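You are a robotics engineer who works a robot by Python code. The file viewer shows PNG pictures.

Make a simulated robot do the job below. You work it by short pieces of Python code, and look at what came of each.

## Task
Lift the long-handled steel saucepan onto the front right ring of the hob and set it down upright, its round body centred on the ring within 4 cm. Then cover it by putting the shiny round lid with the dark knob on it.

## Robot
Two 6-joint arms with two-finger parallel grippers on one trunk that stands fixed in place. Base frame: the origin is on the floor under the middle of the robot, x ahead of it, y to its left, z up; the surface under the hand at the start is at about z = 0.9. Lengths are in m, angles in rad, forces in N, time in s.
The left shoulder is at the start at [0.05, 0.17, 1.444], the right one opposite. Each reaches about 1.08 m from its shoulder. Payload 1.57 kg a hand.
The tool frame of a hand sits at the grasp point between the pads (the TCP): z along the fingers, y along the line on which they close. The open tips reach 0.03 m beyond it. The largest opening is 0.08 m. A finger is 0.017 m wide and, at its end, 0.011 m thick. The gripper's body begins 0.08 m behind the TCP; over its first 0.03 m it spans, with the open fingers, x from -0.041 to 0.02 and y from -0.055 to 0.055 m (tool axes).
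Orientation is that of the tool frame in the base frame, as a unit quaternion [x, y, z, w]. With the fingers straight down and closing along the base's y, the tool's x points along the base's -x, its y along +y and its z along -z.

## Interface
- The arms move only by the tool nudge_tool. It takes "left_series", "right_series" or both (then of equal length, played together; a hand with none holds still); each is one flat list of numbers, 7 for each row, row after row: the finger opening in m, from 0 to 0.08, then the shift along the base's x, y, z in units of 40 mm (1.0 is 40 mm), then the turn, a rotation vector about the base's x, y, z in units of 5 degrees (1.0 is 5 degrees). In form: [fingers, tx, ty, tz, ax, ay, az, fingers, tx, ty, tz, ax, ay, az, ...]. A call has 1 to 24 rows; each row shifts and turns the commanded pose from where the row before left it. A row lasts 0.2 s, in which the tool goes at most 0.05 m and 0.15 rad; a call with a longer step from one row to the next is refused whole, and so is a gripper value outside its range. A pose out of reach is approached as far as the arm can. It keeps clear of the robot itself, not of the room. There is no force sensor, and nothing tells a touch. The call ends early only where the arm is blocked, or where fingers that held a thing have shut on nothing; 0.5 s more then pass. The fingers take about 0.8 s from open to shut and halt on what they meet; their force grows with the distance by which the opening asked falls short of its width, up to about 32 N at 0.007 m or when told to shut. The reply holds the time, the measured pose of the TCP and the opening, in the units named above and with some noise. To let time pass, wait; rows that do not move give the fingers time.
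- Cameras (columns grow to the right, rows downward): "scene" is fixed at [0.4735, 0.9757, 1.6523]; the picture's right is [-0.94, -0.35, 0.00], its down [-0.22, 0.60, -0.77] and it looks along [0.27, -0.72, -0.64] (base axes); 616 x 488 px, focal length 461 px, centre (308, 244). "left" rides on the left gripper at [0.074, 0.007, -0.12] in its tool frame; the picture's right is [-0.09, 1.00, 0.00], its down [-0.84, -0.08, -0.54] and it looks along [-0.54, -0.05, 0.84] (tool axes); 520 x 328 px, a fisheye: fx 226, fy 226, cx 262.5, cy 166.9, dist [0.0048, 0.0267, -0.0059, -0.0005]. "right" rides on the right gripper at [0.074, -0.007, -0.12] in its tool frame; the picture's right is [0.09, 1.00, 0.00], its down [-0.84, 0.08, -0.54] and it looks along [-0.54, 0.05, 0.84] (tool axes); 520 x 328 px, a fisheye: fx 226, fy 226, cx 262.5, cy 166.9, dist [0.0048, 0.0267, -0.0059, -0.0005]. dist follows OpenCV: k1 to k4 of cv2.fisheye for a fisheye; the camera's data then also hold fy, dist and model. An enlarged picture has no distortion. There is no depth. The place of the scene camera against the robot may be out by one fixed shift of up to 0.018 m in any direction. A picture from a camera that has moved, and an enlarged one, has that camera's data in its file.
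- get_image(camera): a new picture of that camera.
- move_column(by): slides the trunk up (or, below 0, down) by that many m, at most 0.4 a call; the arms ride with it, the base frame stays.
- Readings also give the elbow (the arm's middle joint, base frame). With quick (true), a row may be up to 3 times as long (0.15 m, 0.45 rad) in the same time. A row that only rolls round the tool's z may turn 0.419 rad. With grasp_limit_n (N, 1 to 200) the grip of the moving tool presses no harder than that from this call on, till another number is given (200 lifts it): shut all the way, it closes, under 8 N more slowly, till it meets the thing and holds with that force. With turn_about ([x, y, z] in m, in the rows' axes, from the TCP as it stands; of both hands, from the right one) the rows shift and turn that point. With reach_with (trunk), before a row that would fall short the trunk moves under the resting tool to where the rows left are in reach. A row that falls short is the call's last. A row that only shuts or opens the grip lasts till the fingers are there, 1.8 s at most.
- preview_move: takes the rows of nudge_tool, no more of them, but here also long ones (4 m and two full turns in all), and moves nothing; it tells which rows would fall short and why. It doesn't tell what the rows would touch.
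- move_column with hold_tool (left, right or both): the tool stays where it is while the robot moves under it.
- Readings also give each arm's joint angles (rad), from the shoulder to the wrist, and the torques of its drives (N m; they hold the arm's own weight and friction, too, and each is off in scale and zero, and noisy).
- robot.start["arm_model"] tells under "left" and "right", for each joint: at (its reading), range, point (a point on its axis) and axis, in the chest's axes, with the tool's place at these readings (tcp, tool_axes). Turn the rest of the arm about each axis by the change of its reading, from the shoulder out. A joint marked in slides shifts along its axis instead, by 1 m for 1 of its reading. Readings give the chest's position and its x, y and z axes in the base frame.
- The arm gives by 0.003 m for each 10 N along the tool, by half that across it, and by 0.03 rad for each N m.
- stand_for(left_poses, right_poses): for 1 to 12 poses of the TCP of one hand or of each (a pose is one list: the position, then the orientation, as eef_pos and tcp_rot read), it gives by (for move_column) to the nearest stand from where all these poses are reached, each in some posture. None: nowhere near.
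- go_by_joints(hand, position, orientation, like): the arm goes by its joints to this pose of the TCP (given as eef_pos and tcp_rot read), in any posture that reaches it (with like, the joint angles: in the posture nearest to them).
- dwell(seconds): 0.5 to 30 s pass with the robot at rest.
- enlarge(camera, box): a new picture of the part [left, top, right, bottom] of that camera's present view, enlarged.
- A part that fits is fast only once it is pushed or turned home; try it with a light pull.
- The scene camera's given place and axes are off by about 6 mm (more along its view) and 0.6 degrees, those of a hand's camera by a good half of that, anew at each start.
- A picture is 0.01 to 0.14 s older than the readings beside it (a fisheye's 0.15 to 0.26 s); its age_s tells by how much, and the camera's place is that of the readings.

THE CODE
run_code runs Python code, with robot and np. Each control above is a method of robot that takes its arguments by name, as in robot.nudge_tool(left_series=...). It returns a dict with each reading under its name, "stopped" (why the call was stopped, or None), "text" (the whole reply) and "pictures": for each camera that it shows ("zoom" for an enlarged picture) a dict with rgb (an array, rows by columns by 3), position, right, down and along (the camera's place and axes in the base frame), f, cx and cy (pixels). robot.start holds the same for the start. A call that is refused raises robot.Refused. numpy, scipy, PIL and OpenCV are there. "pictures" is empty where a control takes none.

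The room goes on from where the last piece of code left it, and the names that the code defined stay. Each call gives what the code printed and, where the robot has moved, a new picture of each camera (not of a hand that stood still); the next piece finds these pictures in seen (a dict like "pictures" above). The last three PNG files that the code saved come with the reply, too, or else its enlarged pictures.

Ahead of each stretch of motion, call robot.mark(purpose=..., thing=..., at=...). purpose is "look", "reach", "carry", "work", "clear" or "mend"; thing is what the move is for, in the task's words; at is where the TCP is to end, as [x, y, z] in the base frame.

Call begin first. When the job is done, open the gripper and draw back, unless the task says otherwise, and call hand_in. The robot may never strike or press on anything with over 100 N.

Request:
begin()

```text
The code runs in /workdir/runs/start0.
time_s: 0.0
left_eef_pos: [0.665, 0.4235, 1.2213]
left_tcp_rot: [-0.001, 1.0, 0.0, -0.001]
left_grip_width: 0.08
left_joint angles: [0.391, 0.0, 0.117, 0.145, 0.0, -1.571, -0.391]
left_joint torques: [0.03, 0.1, -0.04, -0.36, 0.0, 0.0, 0.02]
left_elbow: [0.5694, 0.385, 1.4468]
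right_eef_pos: [0.779, -0.0874, 1.2211]
right_tcp_rot: [0.001, 1.0, 0.0, -0.001]
right_grip_width: 0.0802
right_joint angles: [-0.112, 0.0, 0.15, 0.18, 0.0, -1.571, 0.112]
right_joint torques: [-0.12, -0.09, -0.16, -0.3, 0.01, -0.03, 0.02]
right_elbow: [0.6745, -0.0969, 1.4422]
trunk travel left (down, up): [-0.949, 0.021]
chest position: [0.0027, 0.0008, 1.4432]
chest axes: [[1.0, 0.0, -0.0016], [0.0, 1.0, -0.0005], [0.0016, 0.0005, 1.0]]
at 0 s; pictures: scene, right, left
```

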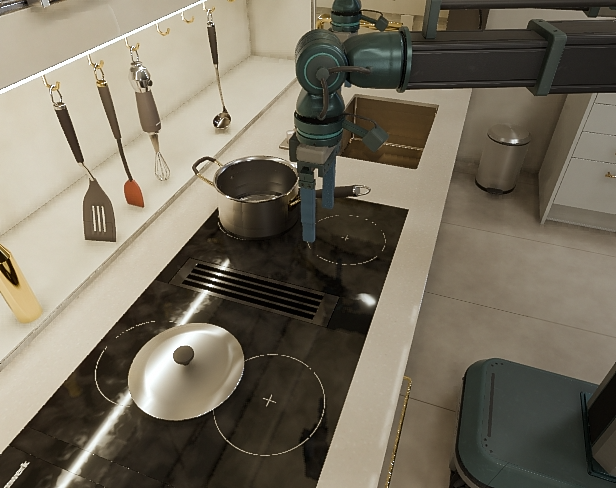

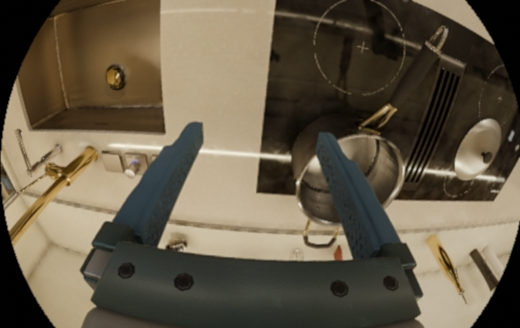

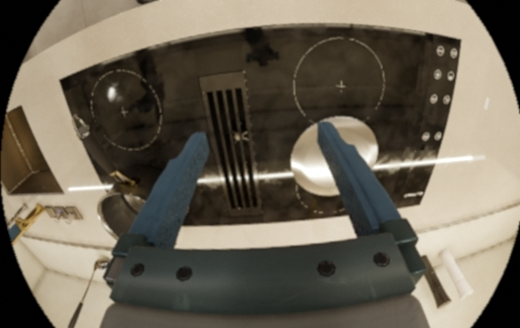

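```python
import pprint
s=robot.start
print(s.keys())
pprint.pprint(s['arm_model'])
for k,v in s['pictures'].items():
    print(k,{a:b for a,b in v.items() if a!='rgb'})
z1=robot.enlarge(camera='scene',box=[180,130,400,280])
z2=robot.enlarge(camera='scene',box=[90,300,340,470])
z3=robot.enlarge(camera='right',box=[280,0,500,260])
for z in (z1,z2,z3):
    print({a:b for a,b in z['pictures']['zoom'].items() if a!='rgb'}, z['pictures']['zoom']['rgb'].shape)
```

```text
dict_keys(['stopped', 'text', 'time_s', 'left_eef_pos', 'left_tcp_rot', 'left_grip_width', 'left_joint angles', 'left_joint torques', 'left_elbow', 'right_eef_pos', 'right_tcp_rot', 'right_grip_width', 'right_joint angles', 'right_joint torques', 'right_elbow', 'trunk travel left (down, up)', 'chest position', 'chest axes', 'pictures', 'arm_model'])
{'left': {'at': [0.39026,
                 0.00017,
                 0.11711,
                 0.14539,
                 -0.00035,
                 -1.57045,
                 -0.39026],
          'axis': [[-0.0016, -0.0005, 1.0],
                   [0.0, 0.0, 0.0],
                   [0.9248, 0.3804, 0.0017],
                   [0.9248, 0.3804, 0.0017],
                   [-0.9248, -0.3804, -0.0017],
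                   [0.3804, -0.9248, -0.0002],
                   [-0.0018, -0.001, 1.0]],
          'point': [[0.0479, 0.1693, -0.1091],
                    [0.0477, 0.1693, 0.0009],
                    [0.4149, 0.3203, 0.0015],
                    [0.5678, 0.3832, 0.0018],
                    [0.5678, 0.3832, 0.0018],
                    [0.6603, 0.4212, 0.002],
                    [0.6604, 0.4213, -0.063]],
          'range': [[-1.8675, 1.8675],
                    [0.0, 0.0],
                    [0.0, 0.24435],
                    [0.0, 0.24435],
                    [-2.86234, 2.86234],
                    [-2.00713, 2.00713],
                    [-3.00197, 3.00197]],
          'slides': [False, False, True, True, False, False, False],
          'tcp': [0.6607, 0.4215, -0.218],
          'tool_axes': [[-1.0, 0.0, -0.0018],
                        [0.0, 1.0, 0.001],
                        [0.0018, 0.001, -1.0]]},
 'right': {'at': [-0.11222,
                  0.00017,
                  0.15045,
                  0.18064,
                  -0.00017,
                  -1.57027,
                  0.11222],
           'axis': [[0.0016, 0.0005, -1.0],
                    [0.0, 0.0, 0.0],
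                    [0.9937, 0.112, 0.0016],
                    [0.9937, 0.112, 0.0016],
                    [0.9937, 0.112, 0.0016],
                    [0.112, -0.9937, -0.0002],
                    [0.0021, 0.0004, -1.0]],
           'point': [[0.0479, -0.1707, -0.1093],
                     [0.0477, -0.1707, 0.0007],
                     [0.4755, -0.1225, 0.0014],
                     [0.6748, -0.1, 0.0017],
                     [0.6748, -0.1, 0.0017],
                     [0.7742, -0.0888, 0.0019],
                     [0.7744, -0.0888, -0.0631]],
           'range': [[-1.8675, 1.8675],
                     [0.0, 0.0],
                     [0.0, 0.24435],
                     [0.0, 0.24435],
                     [-2.86234, 2.86234],
                     [-2.00713, 2.00713],
                     [-3.00197, 3.00197]],
           'slides': [False, False, True, True, False, False, False],
           'tcp': [0.7747, -0.0887, -0.2181],
           'tool_axes': [[-1.0, 0.0, -0.0021],
                         [0.0, 1.0, 0.0004],
                         [0.0021, 0.0004, -1.0]]}}
scene {'position': array([0.4735, 0.9757, 1.6523]), 'right': array([-0.9384, -0.3456,  0.    ]), 'down': array([-0.2207,  0.5992, -0.7696]), 'along': array([ 0.2659, -0.7222, -0.6386]), 'f': 460.6, 'cx': 308.0, 'cy': 244.0, 'age_s': 0.048}
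right {'position': array([ 0.7042, -0.0947,  1.3419]), 'right': array([-9.310e-02,  9.956e-01, -8.000e-04]), 'down': array([0.8368, 0.0786, 0.5419]), 'along': array([ 0.5396,  0.0498, -0.8405]), 'f': 226.0, 'cx': 262.5, 'cy': 166.9, 'fy': 226.0, 'dist': array([ 0.0048,  0.0267, -0.0059, -0.0005]), 'model': 'fisheye', 'age_s': 0.238}
left {'position': array([0.5907, 0.4303, 1.3415]), 'right': array([ 9.430e-02,  9.956e-01, -2.000e-04]), 'down': array([ 0.8373, -0.0792,  0.541 ]), 'along': array([ 0.5386, -0.0512, -0.841 ]), 'f': 226.0, 'cx': 262.5, 'cy': 166.9, 'fy': 226.0, 'dist': array([ 0.0048,  0.0267, -0.0059, -0.0005]), 'model': 'fisheye', 'age_s': 0.21}
{'position': array([0.4735, 0.9757, 1.6523]), 'right': array([-0.9384, -0.3456,  0.    ]), 'down': array([-0.2207,  0.5992, -0.7696]), 'along': array([ 0.2659, -0.7222, -0.6386]), 'f': 1289.7, 'cx': 358.4, 'cy': 353.2, 'age_s': 0.048} (488, 616, 3)
{'position': array([0.4735, 0.9757, 1.6523]), 'right': array([-0.9384, -0.3456,  0.    ]), 'down': array([-0.2207,  0.5992, -0.7696]), 'along': array([ 0.2659, -0.7222, -0.6386]), 'f': 1134.9, 'cx': 537.2, 'cy': -103.4, 'age_s': 0.048} (488, 616, 3)
{'position': array([ 0.7042, -0.0947,  1.3419]), 'right': array([-9.310e-02,  9.956e-01, -8.000e-04]), 'down': array([0.8368, 0.0786, 0.5419]), 'along': array([ 0.5396,  0.0498, -0.8405]), 'f': 182.5, 'cx': 128.5, 'cy': 391.2, 'age_s': 0.238} (520, 520, 3)
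at 0 s; pictures: 002_zoom.png, 003_zoom.png, 004_zoom.png
```

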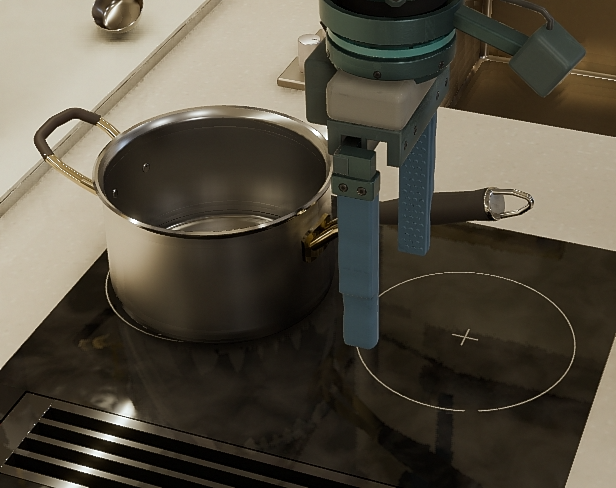

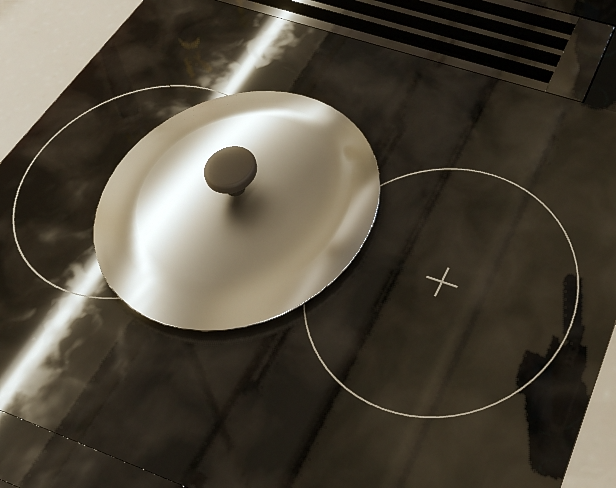

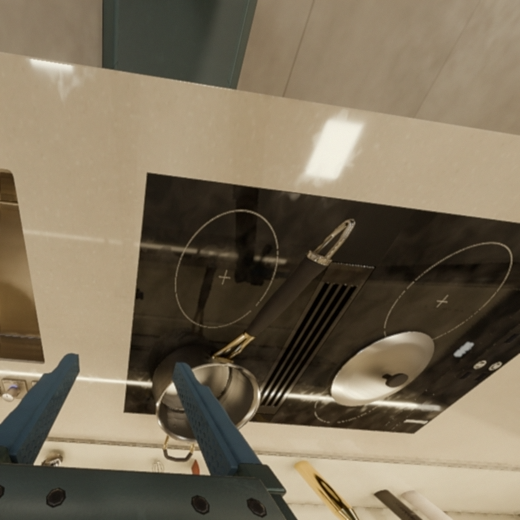

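```python
import cv2
from PIL import Image
from scipy.spatial.transform import Rotation as R
np.set_printoptions(precision=4,suppress=True)
def ray(p,u,v):
    if p.get('model')=='fisheye':
        K=np.array([[p['f'],0,p['cx']],[0,p['fy'],p['cy']],[0,0,1.]])
        xy=cv2.fisheye.undistortPoints(np.array([[[u,v]]],float),K,np.array(p['dist']))[0,0]
    else:
        xy=((u-p['cx'])/p['f'],(v-p['cy'])/p['f'])
    d=p['along']+xy[0]*p['right']+xy[1]*p['down']
    return np.array(p['position']),d/np.linalg.norm(d)
def onz(p,u,v,z):
    o,d=ray(p,u,v); return o+d*(z-o[2])/d[2]
def proj(p,X):
    X=np.atleast_2d(X)-p['position']
    c=np.stack([X@p['right'],X@p['down'],X@p['along']],1)
    if p.get('model')=='fisheye':
        r=np.hypot(c[:,0],c[:,1]);th=np.arctan2(r,c[:,2]);k=p['dist']
        td=th*(1+k[0]*th**2+k[1]*th**4+k[2]*th**6+k[3]*th**8)
        return np.stack([p['cx']+p['f']*td*c[:,0]/r,p['cy']+p['fy']*td*c[:,1]/r],1)
    return np.stack([p['cx']+p['f']*c[:,0]/c[:,2],p['cy']+p['f']*c[:,1]/c[:,2]],1)
def tri(*rs):
    A=np.zeros((3,3));b=np.zeros(3)
    for o,d in rs:
        M=np.eye(3)-np.outer(d,d);A+=M;b+=M@o
    X=np.linalg.solve(A,b)
    return X,[float(np.linalg.norm(np.cross(X-o,d))) for o,d in rs]
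def zoom(cam,box):
    return robot.enlarge(camera=cam,box=box)['pictures']['zoom']
S0=s['pictures']['scene'];R0=s['pictures']['right'];L0=s['pictures']['left']
Z1=z1['pictures']['zoom'];Z2=z2['pictures']['zoom'];Z3=z3['pictures']['zoom']
print('FR ring',tri(ray(Z1,464.5,337),ray(R0,362.5,47),ray(L0,124.5,112)))
print('FL ring',tri(ray(Z2,441.5,282),ray(L0,341,86)))
print('knob',tri(ray(Z2,230.5,168),ray(Z3,396,380)))
print('handle end',tri(ray(Z1,533,202),ray(Z3,352,220)))
Za=zoom('right',[340,10,460,140])
Zb=zoom('right',[285,120,415,255])
Zc=zoom('left',[60,90,170,250])
```

```text
FR ring (array([0.6939, 0.0987, 0.9122]), [0.009995118336755168, 0.003997098914882348, 0.010883491932217937])
FL ring (array([0.6929, 0.5749, 0.9153]), [0.0016974170278922242, 0.001697417027892264])
knob (array([0.8624, 0.5673, 0.9589]), [0.00392838078143243, 0.003928380781432313])
handle end (array([0.6397, 0.1235, 1.0957]), [0.0010628966481225207, 0.001062896648122384])
at 0 s; pictures: 005_zoom.png, 006_zoom.png, 007_zoom.png
```

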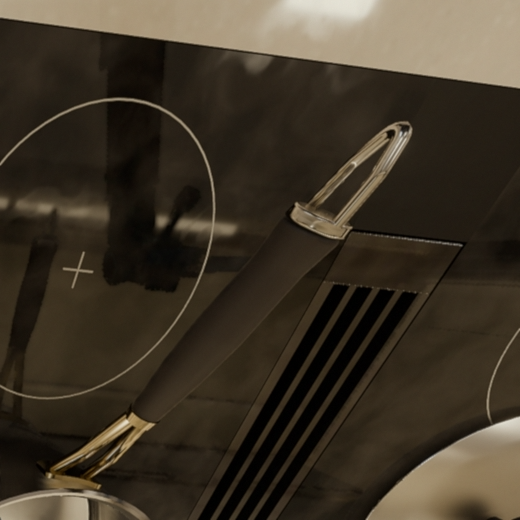

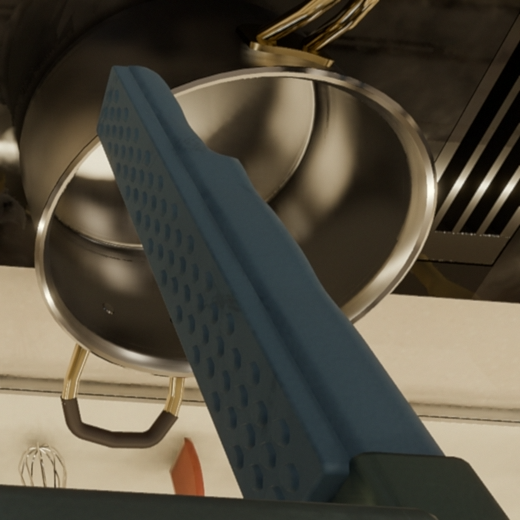

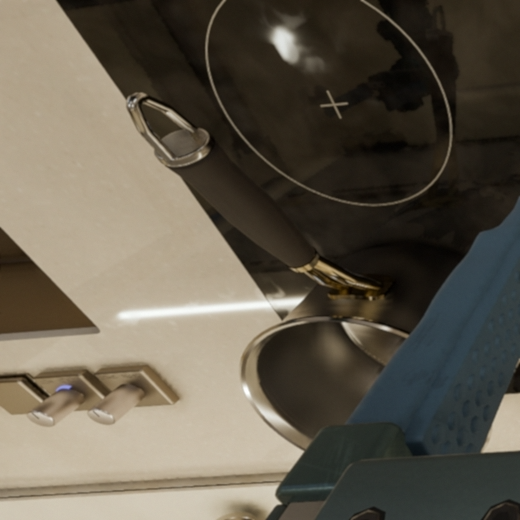

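```python
print('FR ring RL',tri(ray(Za,78,270),ray(Zc,334,104)))
print('FR ring RS',tri(ray(Za,78,270),ray(Z1,464.5,337)))
print('FR ring LS',tri(ray(Zc,334,104),ray(Z1,464.5,337)))
print('handle end',tri(ray(Za,405,124),ray(Zc,132,96)))
print('handle cap',tri(ray(Za,320,222),ray(Zc,183,148)))
print('handle root',tri(ray(Za,142,417),ray(Zc,306,264)))
print('handle plate',tri(ray(Za,72,480),ray(Zc,358,292)))
Zd=zoom('scene',[270,165,380,230])
Ze=zoom('scene',[150,325,220,385])
Zf=zoom('left',[280,100,400,215])
```

```text
FR ring RL (array([0.6934, 0.1013, 0.9015]), [0.0012950068938907399, 0.001295006893890763])
FR ring RS (array([0.6945, 0.0931, 0.9203]), [0.0018798455269800848, 0.00187984552698])
FR ring LS (array([0.6801, 0.1521, 0.9691]), [0.0013806627806699323, 0.0013806627806699976])
handle end (array([0.6368, 0.1361, 1.0819]), [0.0017876090155755134, 0.0017876090155754453])
handle cap (array([0.669 , 0.1321, 1.0708]), [0.0014101046221724502, 0.0014101046221722045])
handle root (array([0.7742, 0.119 , 1.0287]), [0.002354975817070238, 0.002354975817070146])
handle plate (array([0.8328, 0.1102, 0.9905]), [0.0008738625326641191, 0.0008738625326643135])
at 0 s; pictures: 008_zoom.png, 009_zoom.png, 010_zoom.png
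```

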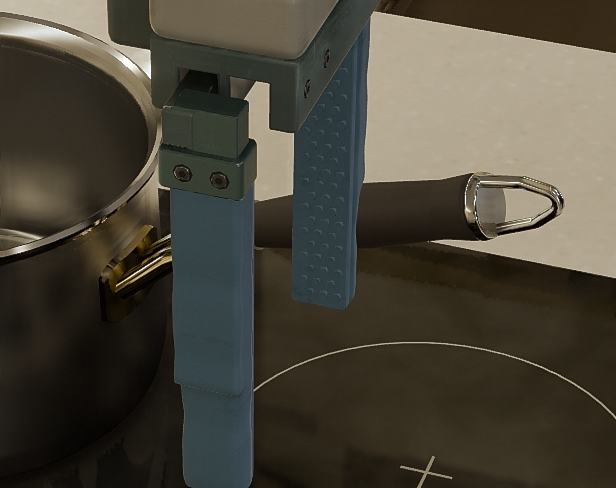

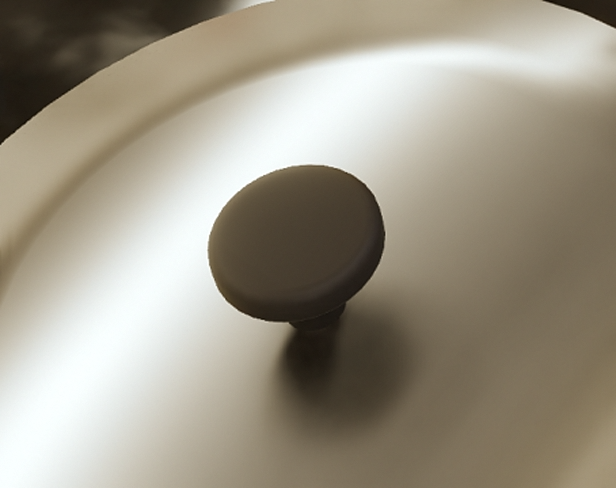

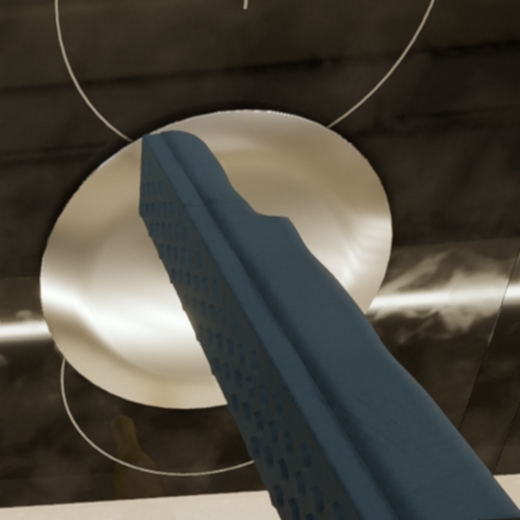

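```python
Zg=zoom('right',[440,60,520,200])
Zh=zoom('left',[180,20,400,240])
Zi=zoom('scene',[150,240,360,345])
```

```text
at 0 s; pictures: 011_zoom.png, 012_zoom.png, 013_zoom.png
```

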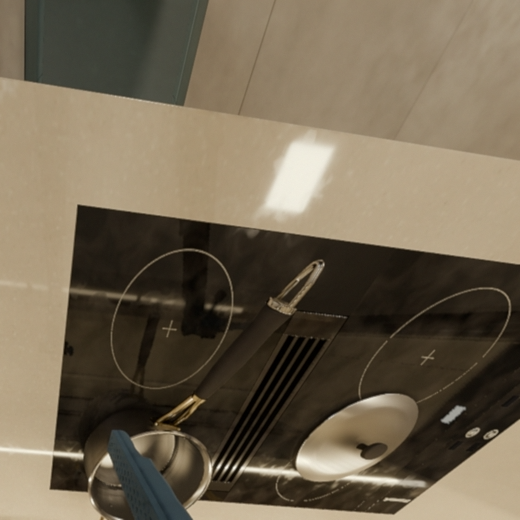

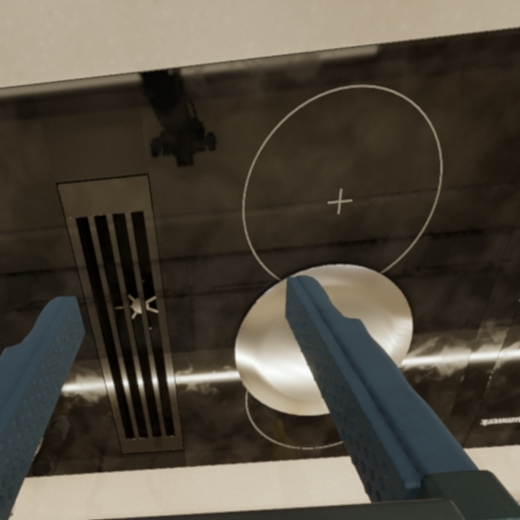

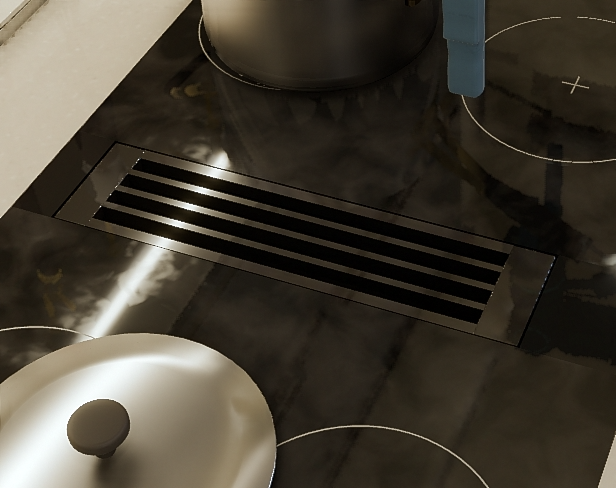

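```python
from scipy.optimize import least_squares
def adj(p,c):
    q=dict(p);r=R.from_rotvec(c[3:6])
    q['position']=p['position']+c[:3]
    for k in('right','down','along'): q[k]=r.apply(p[k])
    return q
obs={
'FR':[('S',Z1,464.5,337),('R',Za,78,270),('L',Zc,334,104)],
'FL':[('S',Z2,441.5,282),('L',Zh,340,201),('R',Zg,428,357)],
'v1':[('S',Zi,556,256),('L',Zh,57,183)],
'v2':[('S',Zi,519,347),('L',Zh,148,174),('R',Za,465,243)],
'v3':[('S',Zi,116,141),('L',Zh,122,453)],
'v4':[('S',Zi,52,217),('L',Zh,183,450)],
'c1':[('S',S0,408,209),('R',Z3,147,173),('L',L0,60,79)],
'hend':[('S',Zd,563,203),('R',Za,405,122),('L',Zc,130,95)],
'hcap':[('S',Zd,489,206),('R',Za,322,217),('L',Zc,181,143)],
'knob':[('S',Ze,294,233),('R',Zg,374,452)]}
names=list(obs);plane=names[:7]
X0=np.array([tri(*[ray(p,u,v) for _,p,u,v in obs[n]])[0] for n in names])
def res(x):
    C={'S':x[0:6],'R':x[6:12],'L':x[12:18]};zp=x[18];X=x[19:].reshape(-1,3);r=[]
    for n,P in zip(names,X):
        for c,p,u,v in obs[n]:
            sg=max(0.7,p['f']*0.0012)*(1 if n in plane else 2.5)
            r+=list((proj(adj(p,C[c]),P)[0]-[u,v])/sg)
        if n in plane: r.append((P[2]-zp)/0.0007)
    r+=list(C['S'][:3]/0.011)+list(C['S'][3:]/0.008)
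    for c in 'RL': r+=list(C[c][:3]/0.003)+list(C[c][3:]/0.005)
    return np.array(r)
sol=least_squares(res,np.r_[np.zeros(18),0.9,X0.ravel()])
x=sol.x;CS,CR,CL=x[0:6],x[6:12],x[12:18]
print(sol.cost,CS,CR,CL,x[18])
for n,P in zip(names,x[19:].reshape(-1,3)):print(n,P)
zh=x[18]
def fitcirc(data,x0,zfix=None):
    def f(c):
        z=c[3] if zfix is None else zfix
        return [np.linalg.norm(onz(p,u,v,z)[:2]-c[:2])-c[2] for p,pts in data for u,v in pts]
    so=least_squares(f,x0);return so.x,np.abs(so.fun).max()
print('pan rim outer',fitcirc([(adj(Z1,CS),[(93,175),(110,141),(160,113),(220,105),(280,114),(325,143),(305,214),(260,231),(200,237),(150,229),(110,208)]),(adj(Zb,CR),[(35,250),(60,181),(200,76),(280,66),(370,88),(425,145),(438,200),(420,258),(370,310),(150,373),(90,350),(50,305)])],[0.92,0.1,0.09,1.03]))
print('lid',fitcirc([(adj(Z2,CS),[(94,240),(120,168),(180,113),(270,91),(340,114),(380,185),(355,258),(300,307),(215,330),(140,314),(105,280)]),(adj(Zf,CL),[(40,285),(70,195),(130,140),(250,110),(330,128),(392,225),(375,305),(190,408),(100,388),(55,345)])],[0.86,0.57,0.09,0.91]))
print('FR ring',fitcirc([(adj(Z1,CS),[(465,272),(575,345),(460,410),(380,290),(360,358),(540,292),(545,395)])],[0.69,0.1,0.09],zh))
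print('pan base',fitcirc([(adj(Z1,CS),[(130,312),(170,336),(220,342),(270,334),(310,313)])],[0.92,0.1,0.09],zh+0.003))
print('knob top',fitcirc([(adj(Ze,CS),[(210,250),(240,192),(310,165),(365,186),(378,225),(345,278),(280,303),(230,290)])],[0.86,0.57,0.02],sol.x[-1]))
# finger check
for sy in (1,-1):
  for sx in (1,-1):
    P=np.array(s['left_eef_pos'])+[sx*0.0085,sy*0.04+(0.011 if sy>0 else 0),-0.03]
    print(proj(adj(Z1,CS),P),proj(Z1,P))
```

```text
5.430472054721231 [ 0.0011 -0.0006 -0.0096  0.0088  0.0002 -0.0042] [ 0.0011 -0.0002 -0.0024 -0.0022 -0.0016 -0.0012] [-0.0012  0.0002  0.0031 -0.004   0.0005  0.0013] 0.9025401013694272
FR [0.6943 0.098  0.9027]
FL [0.6934 0.5801 0.9027]
v1 [0.6499 0.2963 0.9025]
v2 [0.6498 0.3881 0.9024]
v3 [1.0272 0.296  0.9026]
v4 [1.0287 0.388  0.9024]
c1 [ 0.5682 -0.0787  0.9025]
hend [0.6374 0.1314 1.0827]
hcap [0.6679 0.1279 1.071 ]
knob [0.8641 0.573  0.9517]
pan rim outer (array([0.9337, 0.094 , 0.1083, 1.0295]), np.float64(0.004483286357708158))
lid (array([0.8624, 0.5741, 0.1062, 0.9124]), np.float64(0.002654499801084162))
FR ring (array([0.6942, 0.0971, 0.0998]), np.float64(0.0025511444808241635))
pan base (array([0.9343, 0.0879, 0.1018]), np.float64(0.000398627463483181))
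knob top (array([0.8638, 0.5731, 0.0185]), np.float64(0.00022000520381768723))
[[331.6171 349.0886]] [[332.1071 371.9701]]
[[360.9596 355.919 ]] [[361.1211 378.9538]]
[[386.1082 256.6974]] [[386.6546 279.6692]]
[[413.2595 262.403 ]] [[413.5145 285.5161]]
at 0 s; pictures: none, as the robot has not moved
```

```python
Zj=zoom('scene',[270,90,400,250])
Zk=zoom('left',[70,110,145,195])
Zl=zoom('right',[360,25,450,135])
for rows in ([0.08,0,0,-1,0,0,0],[0.08,0,0,-4,0,0,0],[0.08,0,2,-2,0,-7,0]):
    r=robot.preview_move(right_series=rows);print(r['text']);print('--')
r=robot.preview_move(right_series=[0.08,0,0,-4,0,0,0],left_series=[0.08,0,0,-4,0,0,0]);print(r)
```

```text
right hand would fall short: row 1 (row 1: the arm can't take that pose from this posture; short by 0.039 m and 0.0 rad; no clear posture reaches the last pose from here; with reach_with the robot looks for a place from which the rows are in reach)
--
right hand would fall short: row 1 (row 1: the arm can't take that pose from this posture; short by 0.159 m and 0.0 rad; no clear posture reaches the last pose from here; with reach_with the robot looks for a place from which the rows are in reach)
--
right hand would fall short: row 1 (row 1: the arm can't take that pose from this posture; short by 0.112 m and 0.611 rad; no clear posture reaches the last pose from here; with reach_with the robot looks for a place from which the rows are in reach)
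--
{'stopped': None, 'text': "left hand would fall short: row 1 (row 1: the arm can't take that pose from this posture; short by 0.159 m and 0.0 rad; no clear posture reaches the last pose from here; with reach_with the robot looks for a place from which the rows are in reach)\nright hand would fall short: row 1 (row 1: the arm can't take that pose from this posture; short by 0.159 m and 0.0 rad; no clear posture reaches the last pose from here; with reach_with the robot looks for a place from which the rows are in reach)", 'left hand would fall short': "row 1 (row 1: the arm can't take that pose from this posture; short by 0.159 m and 0.0 rad; no clear posture reaches the last pose from here; with reach_with the robot looks for a place from which the rows are in reach)", 'right hand would fall short': "row 1 (row 1: the arm can't take that pose from this posture; short by 0.159 m and 0.0 rad; no clear posture reaches the last pose from here; with reach_with the robot looks for a place from which the rows are in reach)", 'pictures': {}}
at 0 s; pictures: scene, 014_zoom.png, 015_zoom.png, 016_zoom.png
```

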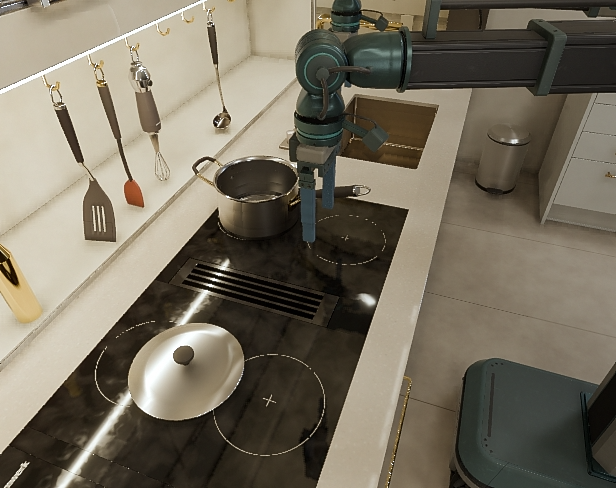

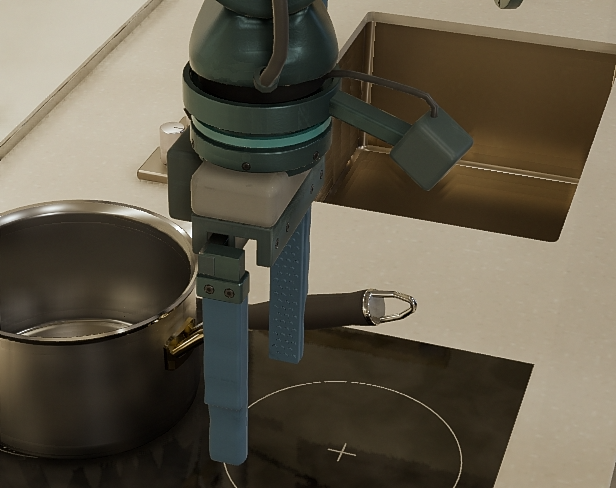

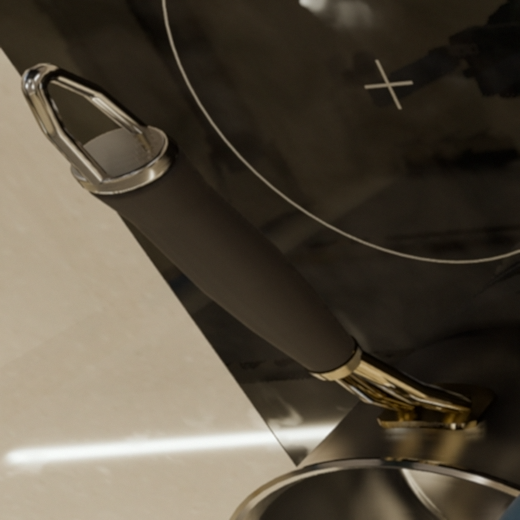

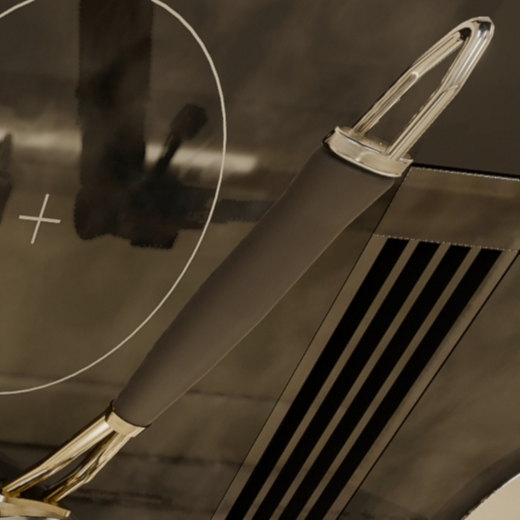

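```python
obs['hroot']=[('R',Zl,127,416),('L',Zk,338,364)]
obs['hcap']=[('S',Zd,489,206),('R',Zl,372,147),('L',Zk,121,153)]
obs['hend']=[('S',Zd,563,203),('R',Zl,486,18),('L',Zk,33,67)]
obs['FR']=[('S',Z1,464.5,337),('R',Zl,39.5,219),('L',Zk,389,84.5)]
names=list(obs)
X0=np.array([tri(*[ray(p,u,v) for _,p,u,v in obs[n]])[0] for n in names])
Lp=np.array(s['left_eef_pos'])
fix=[(Lp+[0,0.05,-0.03],Zd,217,487),(Lp+[0,-0.04,-0.03],Zd,318,305)]
def res2(x):
    r=list(res(x))
    for P,p,u,v in fix: r+=list((proj(adj(p,x[:6]),P)[0]-[u,v])/6)
    return np.array(r)
sol=least_squares(res2,np.r_[np.zeros(18),0.9,X0.ravel()])
x=sol.x;CS,CR,CL=x[0:6],x[6:12],x[12:18];zh=x[18]
print(sol.cost,CS,CR,CL,zh)
PT=dict(zip(names,x[19:].reshape(-1,3)))
for n in names:print(n,PT[n])
print('pan rim outer',fitcirc([(adj(Z1,CS),[(93,175),(110,141),(160,113),(220,105),(280,114),(325,143),(305,214),(260,231),(200,237),(150,229),(110,208)]),(adj(Zb,CR),[(35,250),(60,181),(200,76),(280,66),(370,88),(425,145),(438,200),(420,258),(370,310),(150,373),(90,350),(50,305)])],[0.92,0.1,0.09,1.03]))
print('lid',fitcirc([(adj(Z2,CS),[(94,240),(120,168),(180,113),(270,91),(340,114),(380,185),(355,258),(300,307),(215,330),(140,314),(105,280)]),(adj(Zf,CL),[(40,285),(70,195),(130,140),(250,110),(330,128),(392,225),(375,305),(190,408),(100,388),(55,345)])],[0.86,0.57,0.09,0.91]))
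a=PT['hcap']-PT['hroot'];Lh=np.linalg.norm(a);a/=Lh
print('axis',a,Lh,np.degrees(np.arcsin(a[2])),np.degrees(np.arctan2(a[1],a[0])))
def dist_axis(p,u,v):
    o,d=ray(p,u,v);n=np.cross(a,d);n/=np.linalg.norm(n)
    t=np.linalg.lstsq(np.stack([a,-d],1),o-PT['hroot'],rcond=None)[0]
    return round(t[0],4),round(float((o-PT['hroot'])@n),4)
print([dist_axis(adj(Zl,CR),*q) for q in [(114,402),(147,427),(160,333),(205,376),(215,262),(268,313),(270,205),(320,255),(305,167),(365,207),(323,143),(398,178)]])
print([dist_axis(adj(Zk,CL),*q) for q in [(357,343),(312,373),(310,282),(255,334),(250,220),(195,286),(200,176),(140,233),(175,148),(100,198)]])
print([dist_axis(adj(Zd,CS),*q) for q in [(365,183),(365,247),(430,180),(430,240),(470,173),(480,240),(270,201),(270,248)]])
# gripper body outline in scene
def ony(p,u,v,y):
    o,d=ray(p,u,v);return o+d*(y-o[1])/d[1]
for (u,v),y in [((170,217),0.02),((168,152),0.02),((194,250),0.055),((268,266),0.055),((184,100),0),((335,110),0),((470,143),0.007),((425,190),0.025)]:
    print((u,v),ony(adj(Zj,CS),u,v,Lp[1]+y)-Lp)
```

```text
12.296049479099048 [ 0.0071  0.0078 -0.0096  0.0079  0.0021 -0.0067] [ 0.0042 -0.0001 -0.0014 -0.0057 -0.0041 -0.002 ] [ 0.0016  0.0022  0.0015 -0.0011 -0.0007 -0.0002] 0.8972723918578743
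FR [0.6985 0.0989 0.8974]
FL [0.6981 0.5846 0.8974]
v1 [0.6536 0.2985 0.8973]
v2 [0.6538 0.3912 0.8973]
v3 [1.034  0.2976 0.8973]
v4 [1.0357 0.3903 0.8972]
c1 [ 0.5706 -0.0795  0.8971]
hend [0.6404 0.1343 1.0791]
hcap [0.6714 0.1301 1.0676]
knob [0.87   0.5775 0.9473]
hroot [0.778  0.1166 1.0259]
pan rim outer (array([0.94  , 0.0954, 0.1094, 1.0257]), np.float64(0.004956538595941085))
lid (array([0.8684, 0.5783, 0.1071, 0.9074]), np.float64(0.0030333264236301755))
axis [-0.9248  0.117   0.362 ] 0.11525878082685269 21.226021775569865 172.78841077201147
[(np.float64(0.0035), 0.01), (np.float64(0.0017), -0.0093), (np.float64(0.0378), 0.0143), (np.float64(0.032), -0.0124), (np.float64(0.0686), 0.0156), (np.float64(0.062), -0.0132), (np.float64(0.091), 0.0134), (np.float64(0.0845), -0.0123), (np.float64(0.104), 0.0126), (np.float64(0.1012), -0.0121), (np.float64(0.1113), 0.0132), (np.float64(0.111), -0.0134)]
[(np.float64(0.0013), -0.0096), (np.float64(0.0012), 0.0099), (np.float64(0.0392), -0.013), (np.float64(0.0321), 0.013), (np.float64(0.0744), -0.013), (np.float64(0.0626), 0.0141), (np.float64(0.0974), -0.0115), (np.float64(0.0897), 0.0131), (np.float64(0.1097), -0.012), (np.float64(0.1062), 0.0131)]
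[(np.float64(0.0592), 0.0129), (np.float64(0.057), -0.0133), (np.float64(0.0896), 0.0119), (np.float64(0.0878), -0.0123), (np.float64(0.1081), 0.0134), (np.float64(0.1106), -0.0136), (np.float64(0.0122), 0.0088), (np.float64(0.0105), -0.0109)]
(170, 217) [0.0385 0.02   0.085 ]
(168, 152) [0.0385 0.02   0.1187]
(194, 250) [0.0129 0.055  0.0923]
(268, 266) [-0.0219  0.055   0.0913]
(184, 100) [0.0381 0.     0.1353]
(335, 110) [-0.0337  0.      0.142 ]
(470, 143) [-0.0961  0.007   0.1402]
(425, 190) [-0.0822  0.025   0.1244]
at 0 s; pictures: none, as the robot has not moved
```

```python
LW=0.22
st=dict(s)
def pose(h,r=None):
    r=r or st
    return np.array(r[h+'_eef_pos']),R.from_quat(r[h+'_tcp_rot'])
def wrist(P,Q): return P-LW*Q.apply([0,0,1])
def rows_from(poses,grip):
    out=[]
    g=np.broadcast_to(grip,(len(poses)-1,))
    for (P0,Q0),(P1,Q1),gg in zip(poses[:-1],poses[1:],g):
        out+=[float(gg)]+list((P1-P0)/0.04)+list(np.degrees((Q1*Q0.inv()).as_rotvec())/5)
    return [float(v) for v in out]
def ease(n,k=None):
    if k is None:
        t=np.linspace(0,1,n+1);return t*t*(3-2*t)
    w=np.minimum(1,np.minimum(np.arange(1,n+1),np.arange(n,0,-1))/(k+1));return np.r_[0,np.cumsum(w)/w.sum()]
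def upd(r):
    global st
    st=r;print(r['text']);return r
Qdown=R.from_quat([0,1,0,0])
root=np.array([0.776,0.116,1.028]);ax=a.copy()
yawH=np.degrees(np.arctan2(ax[1],ax[0]));slope=21.2;theta=34
tilt=90-slope-theta
Qg=R.from_euler('z',yawH,degrees=True)*R.from_euler('y',tilt,degrees=True)*Qdown
print(Qg.as_matrix().T)
Pg=root+0.012*ax+0.005*Qg.apply([0,0,1]);print(Pg,wrist(Pg,Qg))
P0,Q0=pose('right');wz=wrist(P0,Q0)[2]
poses=[]
for t in ease(24,2):
    Q=R.from_euler('z',yawH*t,degrees=True)*Qdown
    Q=R.from_rotvec(np.radians(tilt*t)*R.from_euler('z',yawH,degrees=True).apply([0,1,0]))*Q
    P=P0+(Pg-P0)*t;P[2]=wz+LW*Q.apply([0,0,1])[2]
    poses.append((P,Q))
rows1=rows_from(poses,0.08)
A=np.array(rows1).reshape(-1,7);print(np.radians(np.linalg.norm(A[:,4:],axis=1)*5).max(),poses[-1][0],(poses[-1][1]*Qg.inv()).magnitude())
print(robot.preview_move(right_series=rows1)['text'])
print(robot.preview_move(right_series=rows_from(poses[::2]+[(poses[-1][0]+[-0.12,0.002,0],Qg),(poses[-1][0]+[-0.25,0.004,0],Qg)],0.08))['text'])
print(robot.stand_for(right_poses=[list(Pg)+list(Qg.as_quat())])['text'])
```

```text
[[ 0.8147 -0.1031  0.5707]
 [-0.1255 -0.9921 -0.    ]
 [ 0.5662 -0.0716 -0.8211]]
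[0.7677 0.117  1.0282] [0.6432 0.1328 1.2089]
0.13982673329128903 [0.7677 0.117  1.2604] 2.226135057911136e-16
every row is in reach
every row is in reach
by: None
at 0 s; pictures: scene
```

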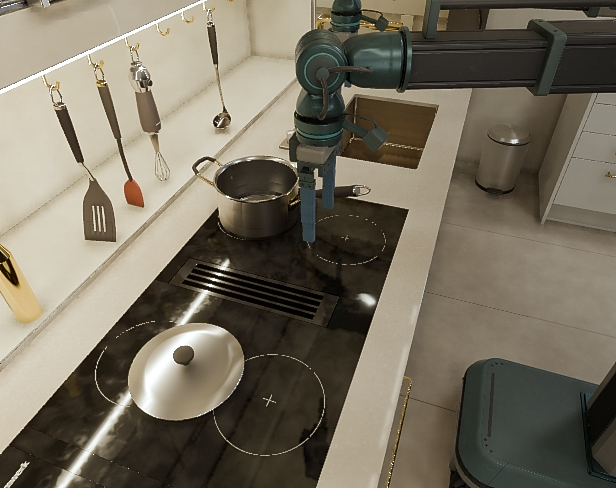

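```python
robot.mark(purpose='reach',thing='long-handled steel saucepan',at=[float(v) for v in Pg])
r=upd(robot.nudge_tool(right_series=rows1))
Zm=zoom('right',[190,60,340,250])
Zn=zoom('right',[215,120,305,260])
```

```text
time_s: 5.5
left_eef_pos: [0.6647, 0.423, 1.222]
left_tcp_rot: [-0.001, 1.0, 0.0, -0.001]
left_grip_width: 0.08
left_joint angles: [0.391, 0.0, 0.117, 0.147, 0.0, -1.573, -0.391]
left_joint torques: [0.04, 0.1, -0.42, -0.02, 0.0, 0.01, 0.01]
left_elbow: [0.5676, 0.3861, 1.4422]
right_eef_pos: [0.7683, 0.1187, 1.2614]
right_tcp_rot: [0.952, -0.059, 0.299, 0.021]
right_grip_width: 0.0802
right_joint angles: [-0.473, 0.0, 0.119, 0.147, -0.377, -1.08, -2.449]
right_joint torques: [-0.3, -0.09, 0.16, 0.15, -0.24, 0.41, 0.06]
right_elbow: [0.5526, 0.0888, 1.4442]
right joints allow a turn about the tool's z of: [5.411, -0.524]
trunk travel left (down, up): [-0.949, 0.021]
chest position: [0.0025, 0.0013, 1.4432]
chest axes: [[1.0, 0.0, -0.0014], [0.0, 1.0, -0.0008], [0.0014, 0.0008, 1.0]]
at 5 s; pictures: scene, right, 027_zoom.png, 028_zoom.png
```

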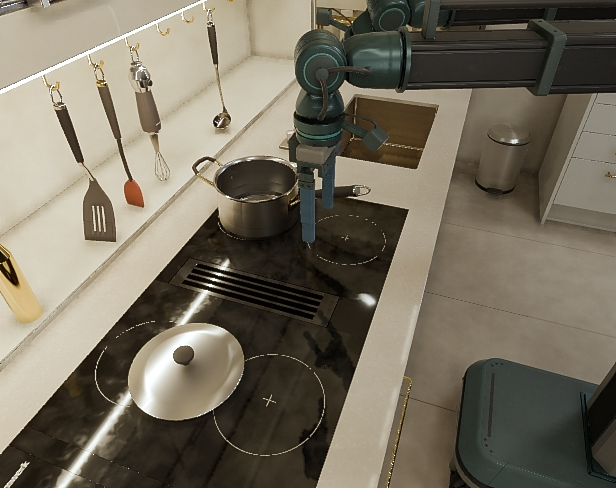

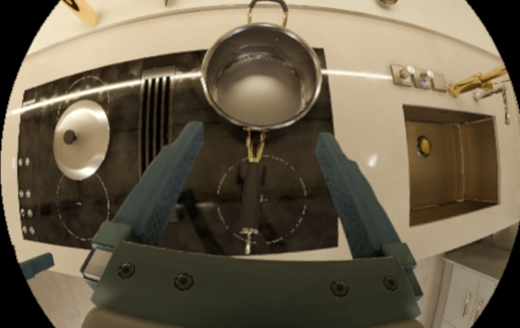

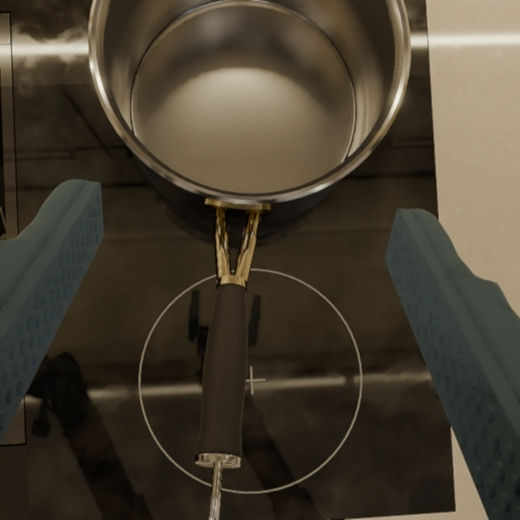

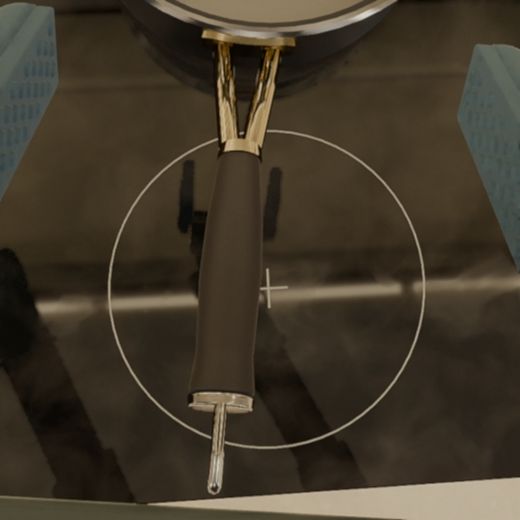

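```python
R1=seen['right']
Zo=zoom('right',[190,0,335,140])
Zp=zoom('right',[45,90,120,215])
Zq=zoom('right',[125,55,200,130])
```

```text
at 5 s; pictures: 030_zoom.png, 031_zoom.png, 032_zoom.png
```

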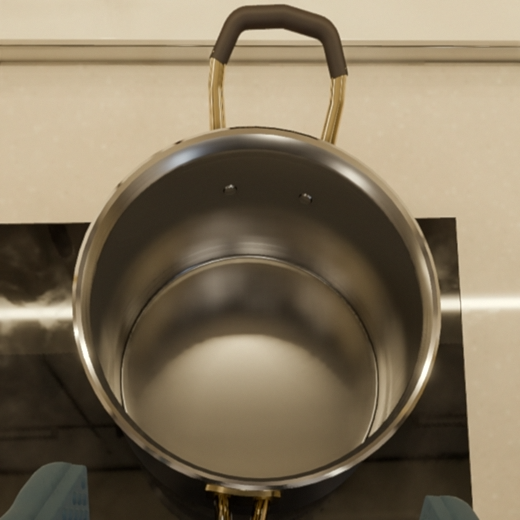

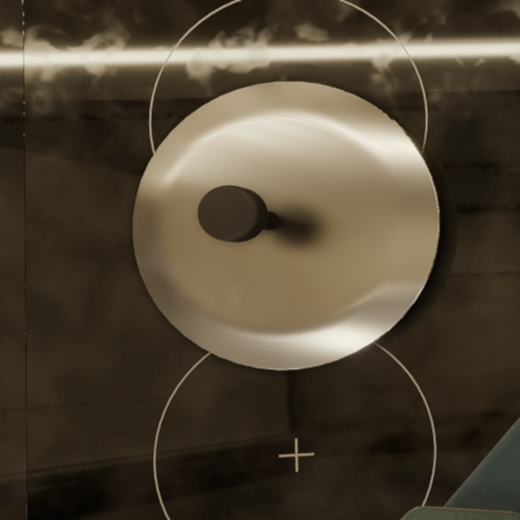

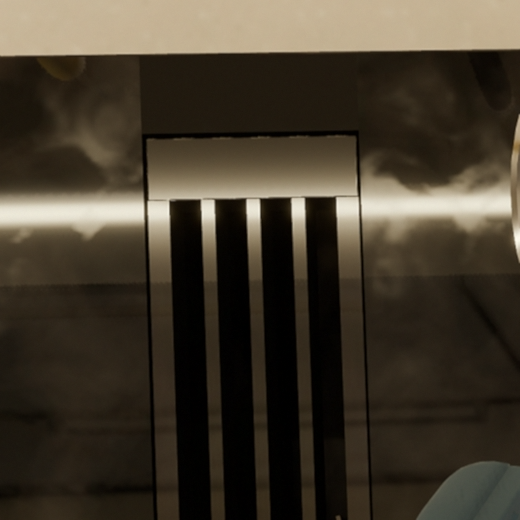

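```python
views={'S':('S',S0),'R':('R',R0),'L':('L',L0),'R1':('R',R1)}
obs['FR'].append(('R1',Zn,268.5,288))
obs['FL'].append(('R1',Zp,296.5,455))
obs['v3'].append(('R1',Zq,359,131));obs['v4'].append(('R1',Zq,143,134))
obs['c1'].append(('R1',Zm,455,511))
obs['hroot'].append(('R1',Zn,240,157));obs['hcap'].append(('R1',Zn,221,407));obs['hend'].append(('R1',Zn,214,493))
obs['knob'].append(('R1',Zp,226,213))
obs['c2']=[('R1',Zo,456,217),('R',Z3,124,412)]
plane=['FR','FL','v1','v2','v3','v4','c1','c2']
circ={'rim':([0.937,0.094,0.108,1.027],[('S',Z1,[(93,175),(110,141),(160,113),(220,105),(280,114),(325,143),(305,214),(260,231),(200,237),(150,229),(110,208)]),('R',Zb,[(35,250),(60,181),(200,76),(280,66),(370,88),(425,145),(438,200),(420,258),(370,310),(150,373),(90,350),(50,305)]),('R1',Zo,[(73,305),(441,305),(255,128),(250,488)])]),
'lid':([0.866,0.576,0.107,0.91],[('S',Z2,[(94,240),(270,91),(380,185),(215,330)]),('L',Zf,[(40,285),(250,110),(392,225),(190,408)]),('R1',Zp,[(133,228),(439,222),(290,81),(283,370)])])}
def bundle():
    global VC,PT,CI,zh,CAM
    names=list(obs);vn=list(views);cn=list(circ)
    X0=np.array([tri(*[ray(p,u,v) for _,p,u,v in obs[n]])[0] for n in names])
    def unpack(x):
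        C=dict(zip('SRL',x[:18].reshape(3,6)));i=19
        V=dict(zip(vn,x[i:i+6*len(vn)].reshape(-1,6)));i+=6*len(vn)
        K=dict(zip(cn,x[i:i+4*len(cn)].reshape(-1,4)));i+=4*len(cn)
        X=dict(zip(names,x[i:].reshape(-1,3)))
        W={}
        for n,(c,p) in views.items():
            M=np.stack([p['right'],p['down'],p['along']],1)
            W[n]=np.r_[M@C[c][:3],M@C[c][3:]]+V[n]
        return C,x[18],V,K,X,W
    def f(x):
        C,zp,V,K,X,W=unpack(x);r=[]
        for n,P in X.items():
            for c,p,u,v in obs[n]:
                sg=max(0.8,p['f']*0.0012)*(1 if n in plane else 2.5)
                r+=list((proj(adj(p,W[c]),P)[0]-[u,v])/sg)
            if n in plane:r.append((P[2]-zp)/0.0007)
        for n,k in K.items():
            for c,p,pts in circ[n][1]:
                q=adj(p,W[c])
                r+=[(np.linalg.norm(onz(q,u,v,k[3])[:2]-k[:2])-k[2])/0.002 for u,v in pts]
        for P,p,u,v in fix:r+=list((proj(adj(p,W['S']),P)[0]-[u,v])/10)
        r+=list(C['S'][:3]/0.011)+list(C['S'][3:]/0.008)
        for c in 'RL':r+=list(C[c][:3]/0.0025)+list(C[c][3:]/0.005)
        for n in vn:r+=list(V[n][:3]/0.0007)+list(V[n][3:]/0.002)
        return np.array(r)
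    so=least_squares(f,np.r_[np.zeros(18),0.9,np.zeros(6*len(vn)),np.ravel([circ[n][0] for n in cn]),X0.ravel()],loss='soft_l1',x_scale=0.003,max_nfev=25)
    CAM,zh,V,CI,PT,VC=unpack(so.x)
    print(so.cost,zh,CAM,CI)
    for n in PT:print(n,PT[n])
bundle()
```

```text
22.15021337505662 0.9036421231915536 {'S': array([-0.0068,  0.006 ,  0.0051, -0.0085,  0.0024,  0.0031]), 'R': array([ 0.002 ,  0.0022,  0.0044, -0.0029, -0.0011, -0.0012]), 'L': array([ 0.0013,  0.0027, -0.0026, -0.002 , -0.0002, -0.0015])} {'rim': array([0.9373, 0.0967, 0.108 , 1.0305]), 'lid': array([0.8667, 0.5764, 0.1061, 0.9135])}
FR [0.698  0.1008 0.9037]
FL [0.697  0.5825 0.9038]
v1 [0.6534 0.2987 0.9037]
v2 [0.6533 0.3904 0.9035]
v3 [1.0323 0.2978 0.9034]
v4 [1.0326 0.391  0.9037]
c1 [ 0.5716 -0.0757  0.9036]
hend [0.6407 0.1347 1.0829]
hcap [0.6713 0.1307 1.0715]
knob [0.8668 0.5769 0.9542]
hroot [0.7756 0.1178 1.0292]
c2 [ 1.069  -0.0753  0.9037]
at 5 s; pictures: none, as the robot has not moved
```

```python
r=upd(robot.move_column(by=-0.2305))
Zr=zoom('scene',[180,90,420,280])
Zs=zoom('left',[0,100,150,300])
```

```text
time_s: 8.7
left_eef_pos: [0.6646, 0.4226, 0.9916]
left_tcp_rot: [-0.001, 1.0, 0.0, -0.001]
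left_grip_width: 0.08
left_joint angles: [0.389, 0.0, 0.117, 0.147, 0.0, -1.573, -0.389]
left_joint torques: [0.21, 0.09, -0.56, 0.23, -0.01, -0.03, -0.02]
left_elbow: [0.5707, 0.385, 1.2133]
right_eef_pos: [0.7667, 0.1179, 1.0291]
right_tcp_rot: [0.954, -0.06, 0.293, 0.02]
right_grip_width: 0.0802
right_joint angles: [-0.471, 0.0, 0.12, 0.147, -0.365, -1.089, -2.454]
right_joint torques: [0.03, -0.07, 0.75, 0.37, -0.06, 0.22, -0.01]
right_elbow: [0.5535, 0.086, 1.2162]
trunk travel left (down, up): [-0.718, 0.252]
chest position: [0.0015, 0.001, 1.2128]
chest axes: [[1.0, 0.0, -0.0009], [0.0, 1.0, -0.0007], [0.0009, 0.0007, 1.0]]
at 9 s; pictures: scene, right, left, 034_zoom.png, 035_zoom.png
```

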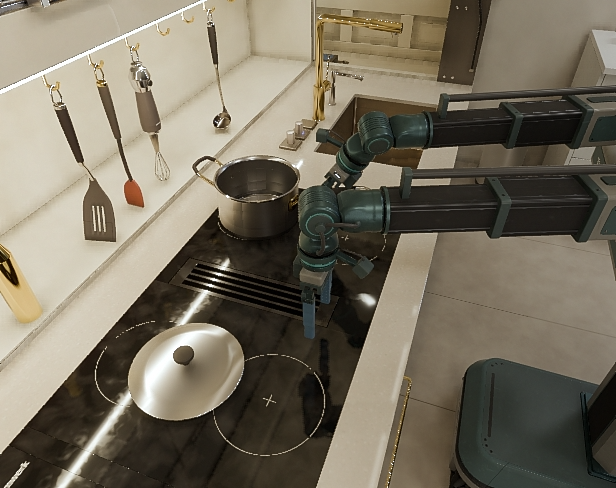

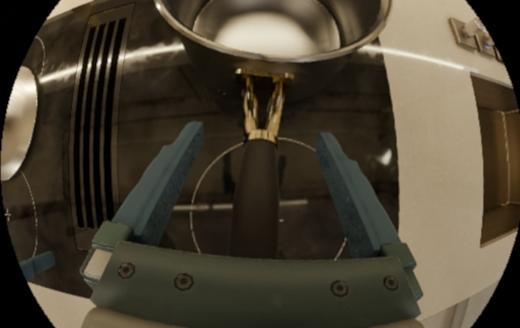

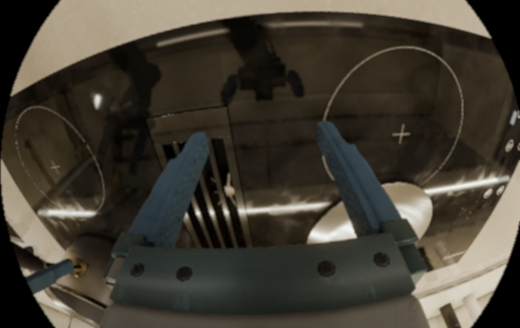

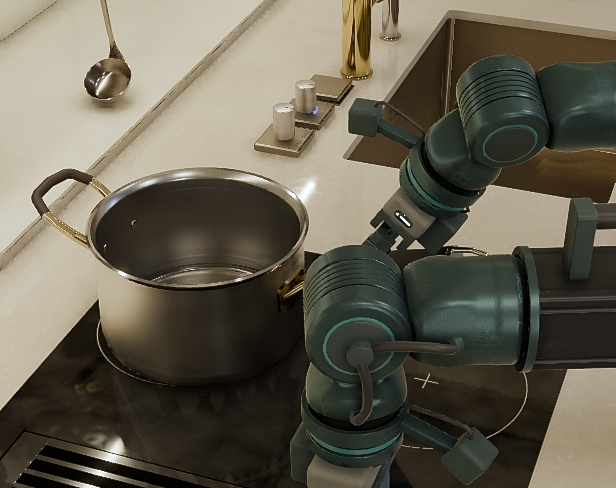

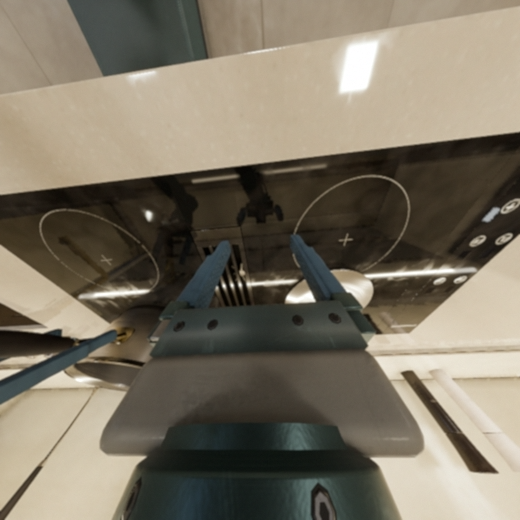

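```python
R2=seen['right'];L2=seen['left'];S2=seen['scene'];st2=dict(st)
Zt=zoom('scene',[305,155,385,215])
Zu=zoom('right',[200,50,330,190])
Zv=zoom('left',[25,215,115,315])
for n in('hroot','hcap'):print(proj(Zu,PT[n]),proj(adj(Zt,VC['S']),PT[n]))
```

```text
[[240.1992 378.647 ]] [[ 77.0121 318.2093]]
[[ 193.7221 1162.0039]] [[403.1735 289.4666]]
at 9 s; pictures: 037_zoom.png, 038_zoom.png, 039_zoom.png
```

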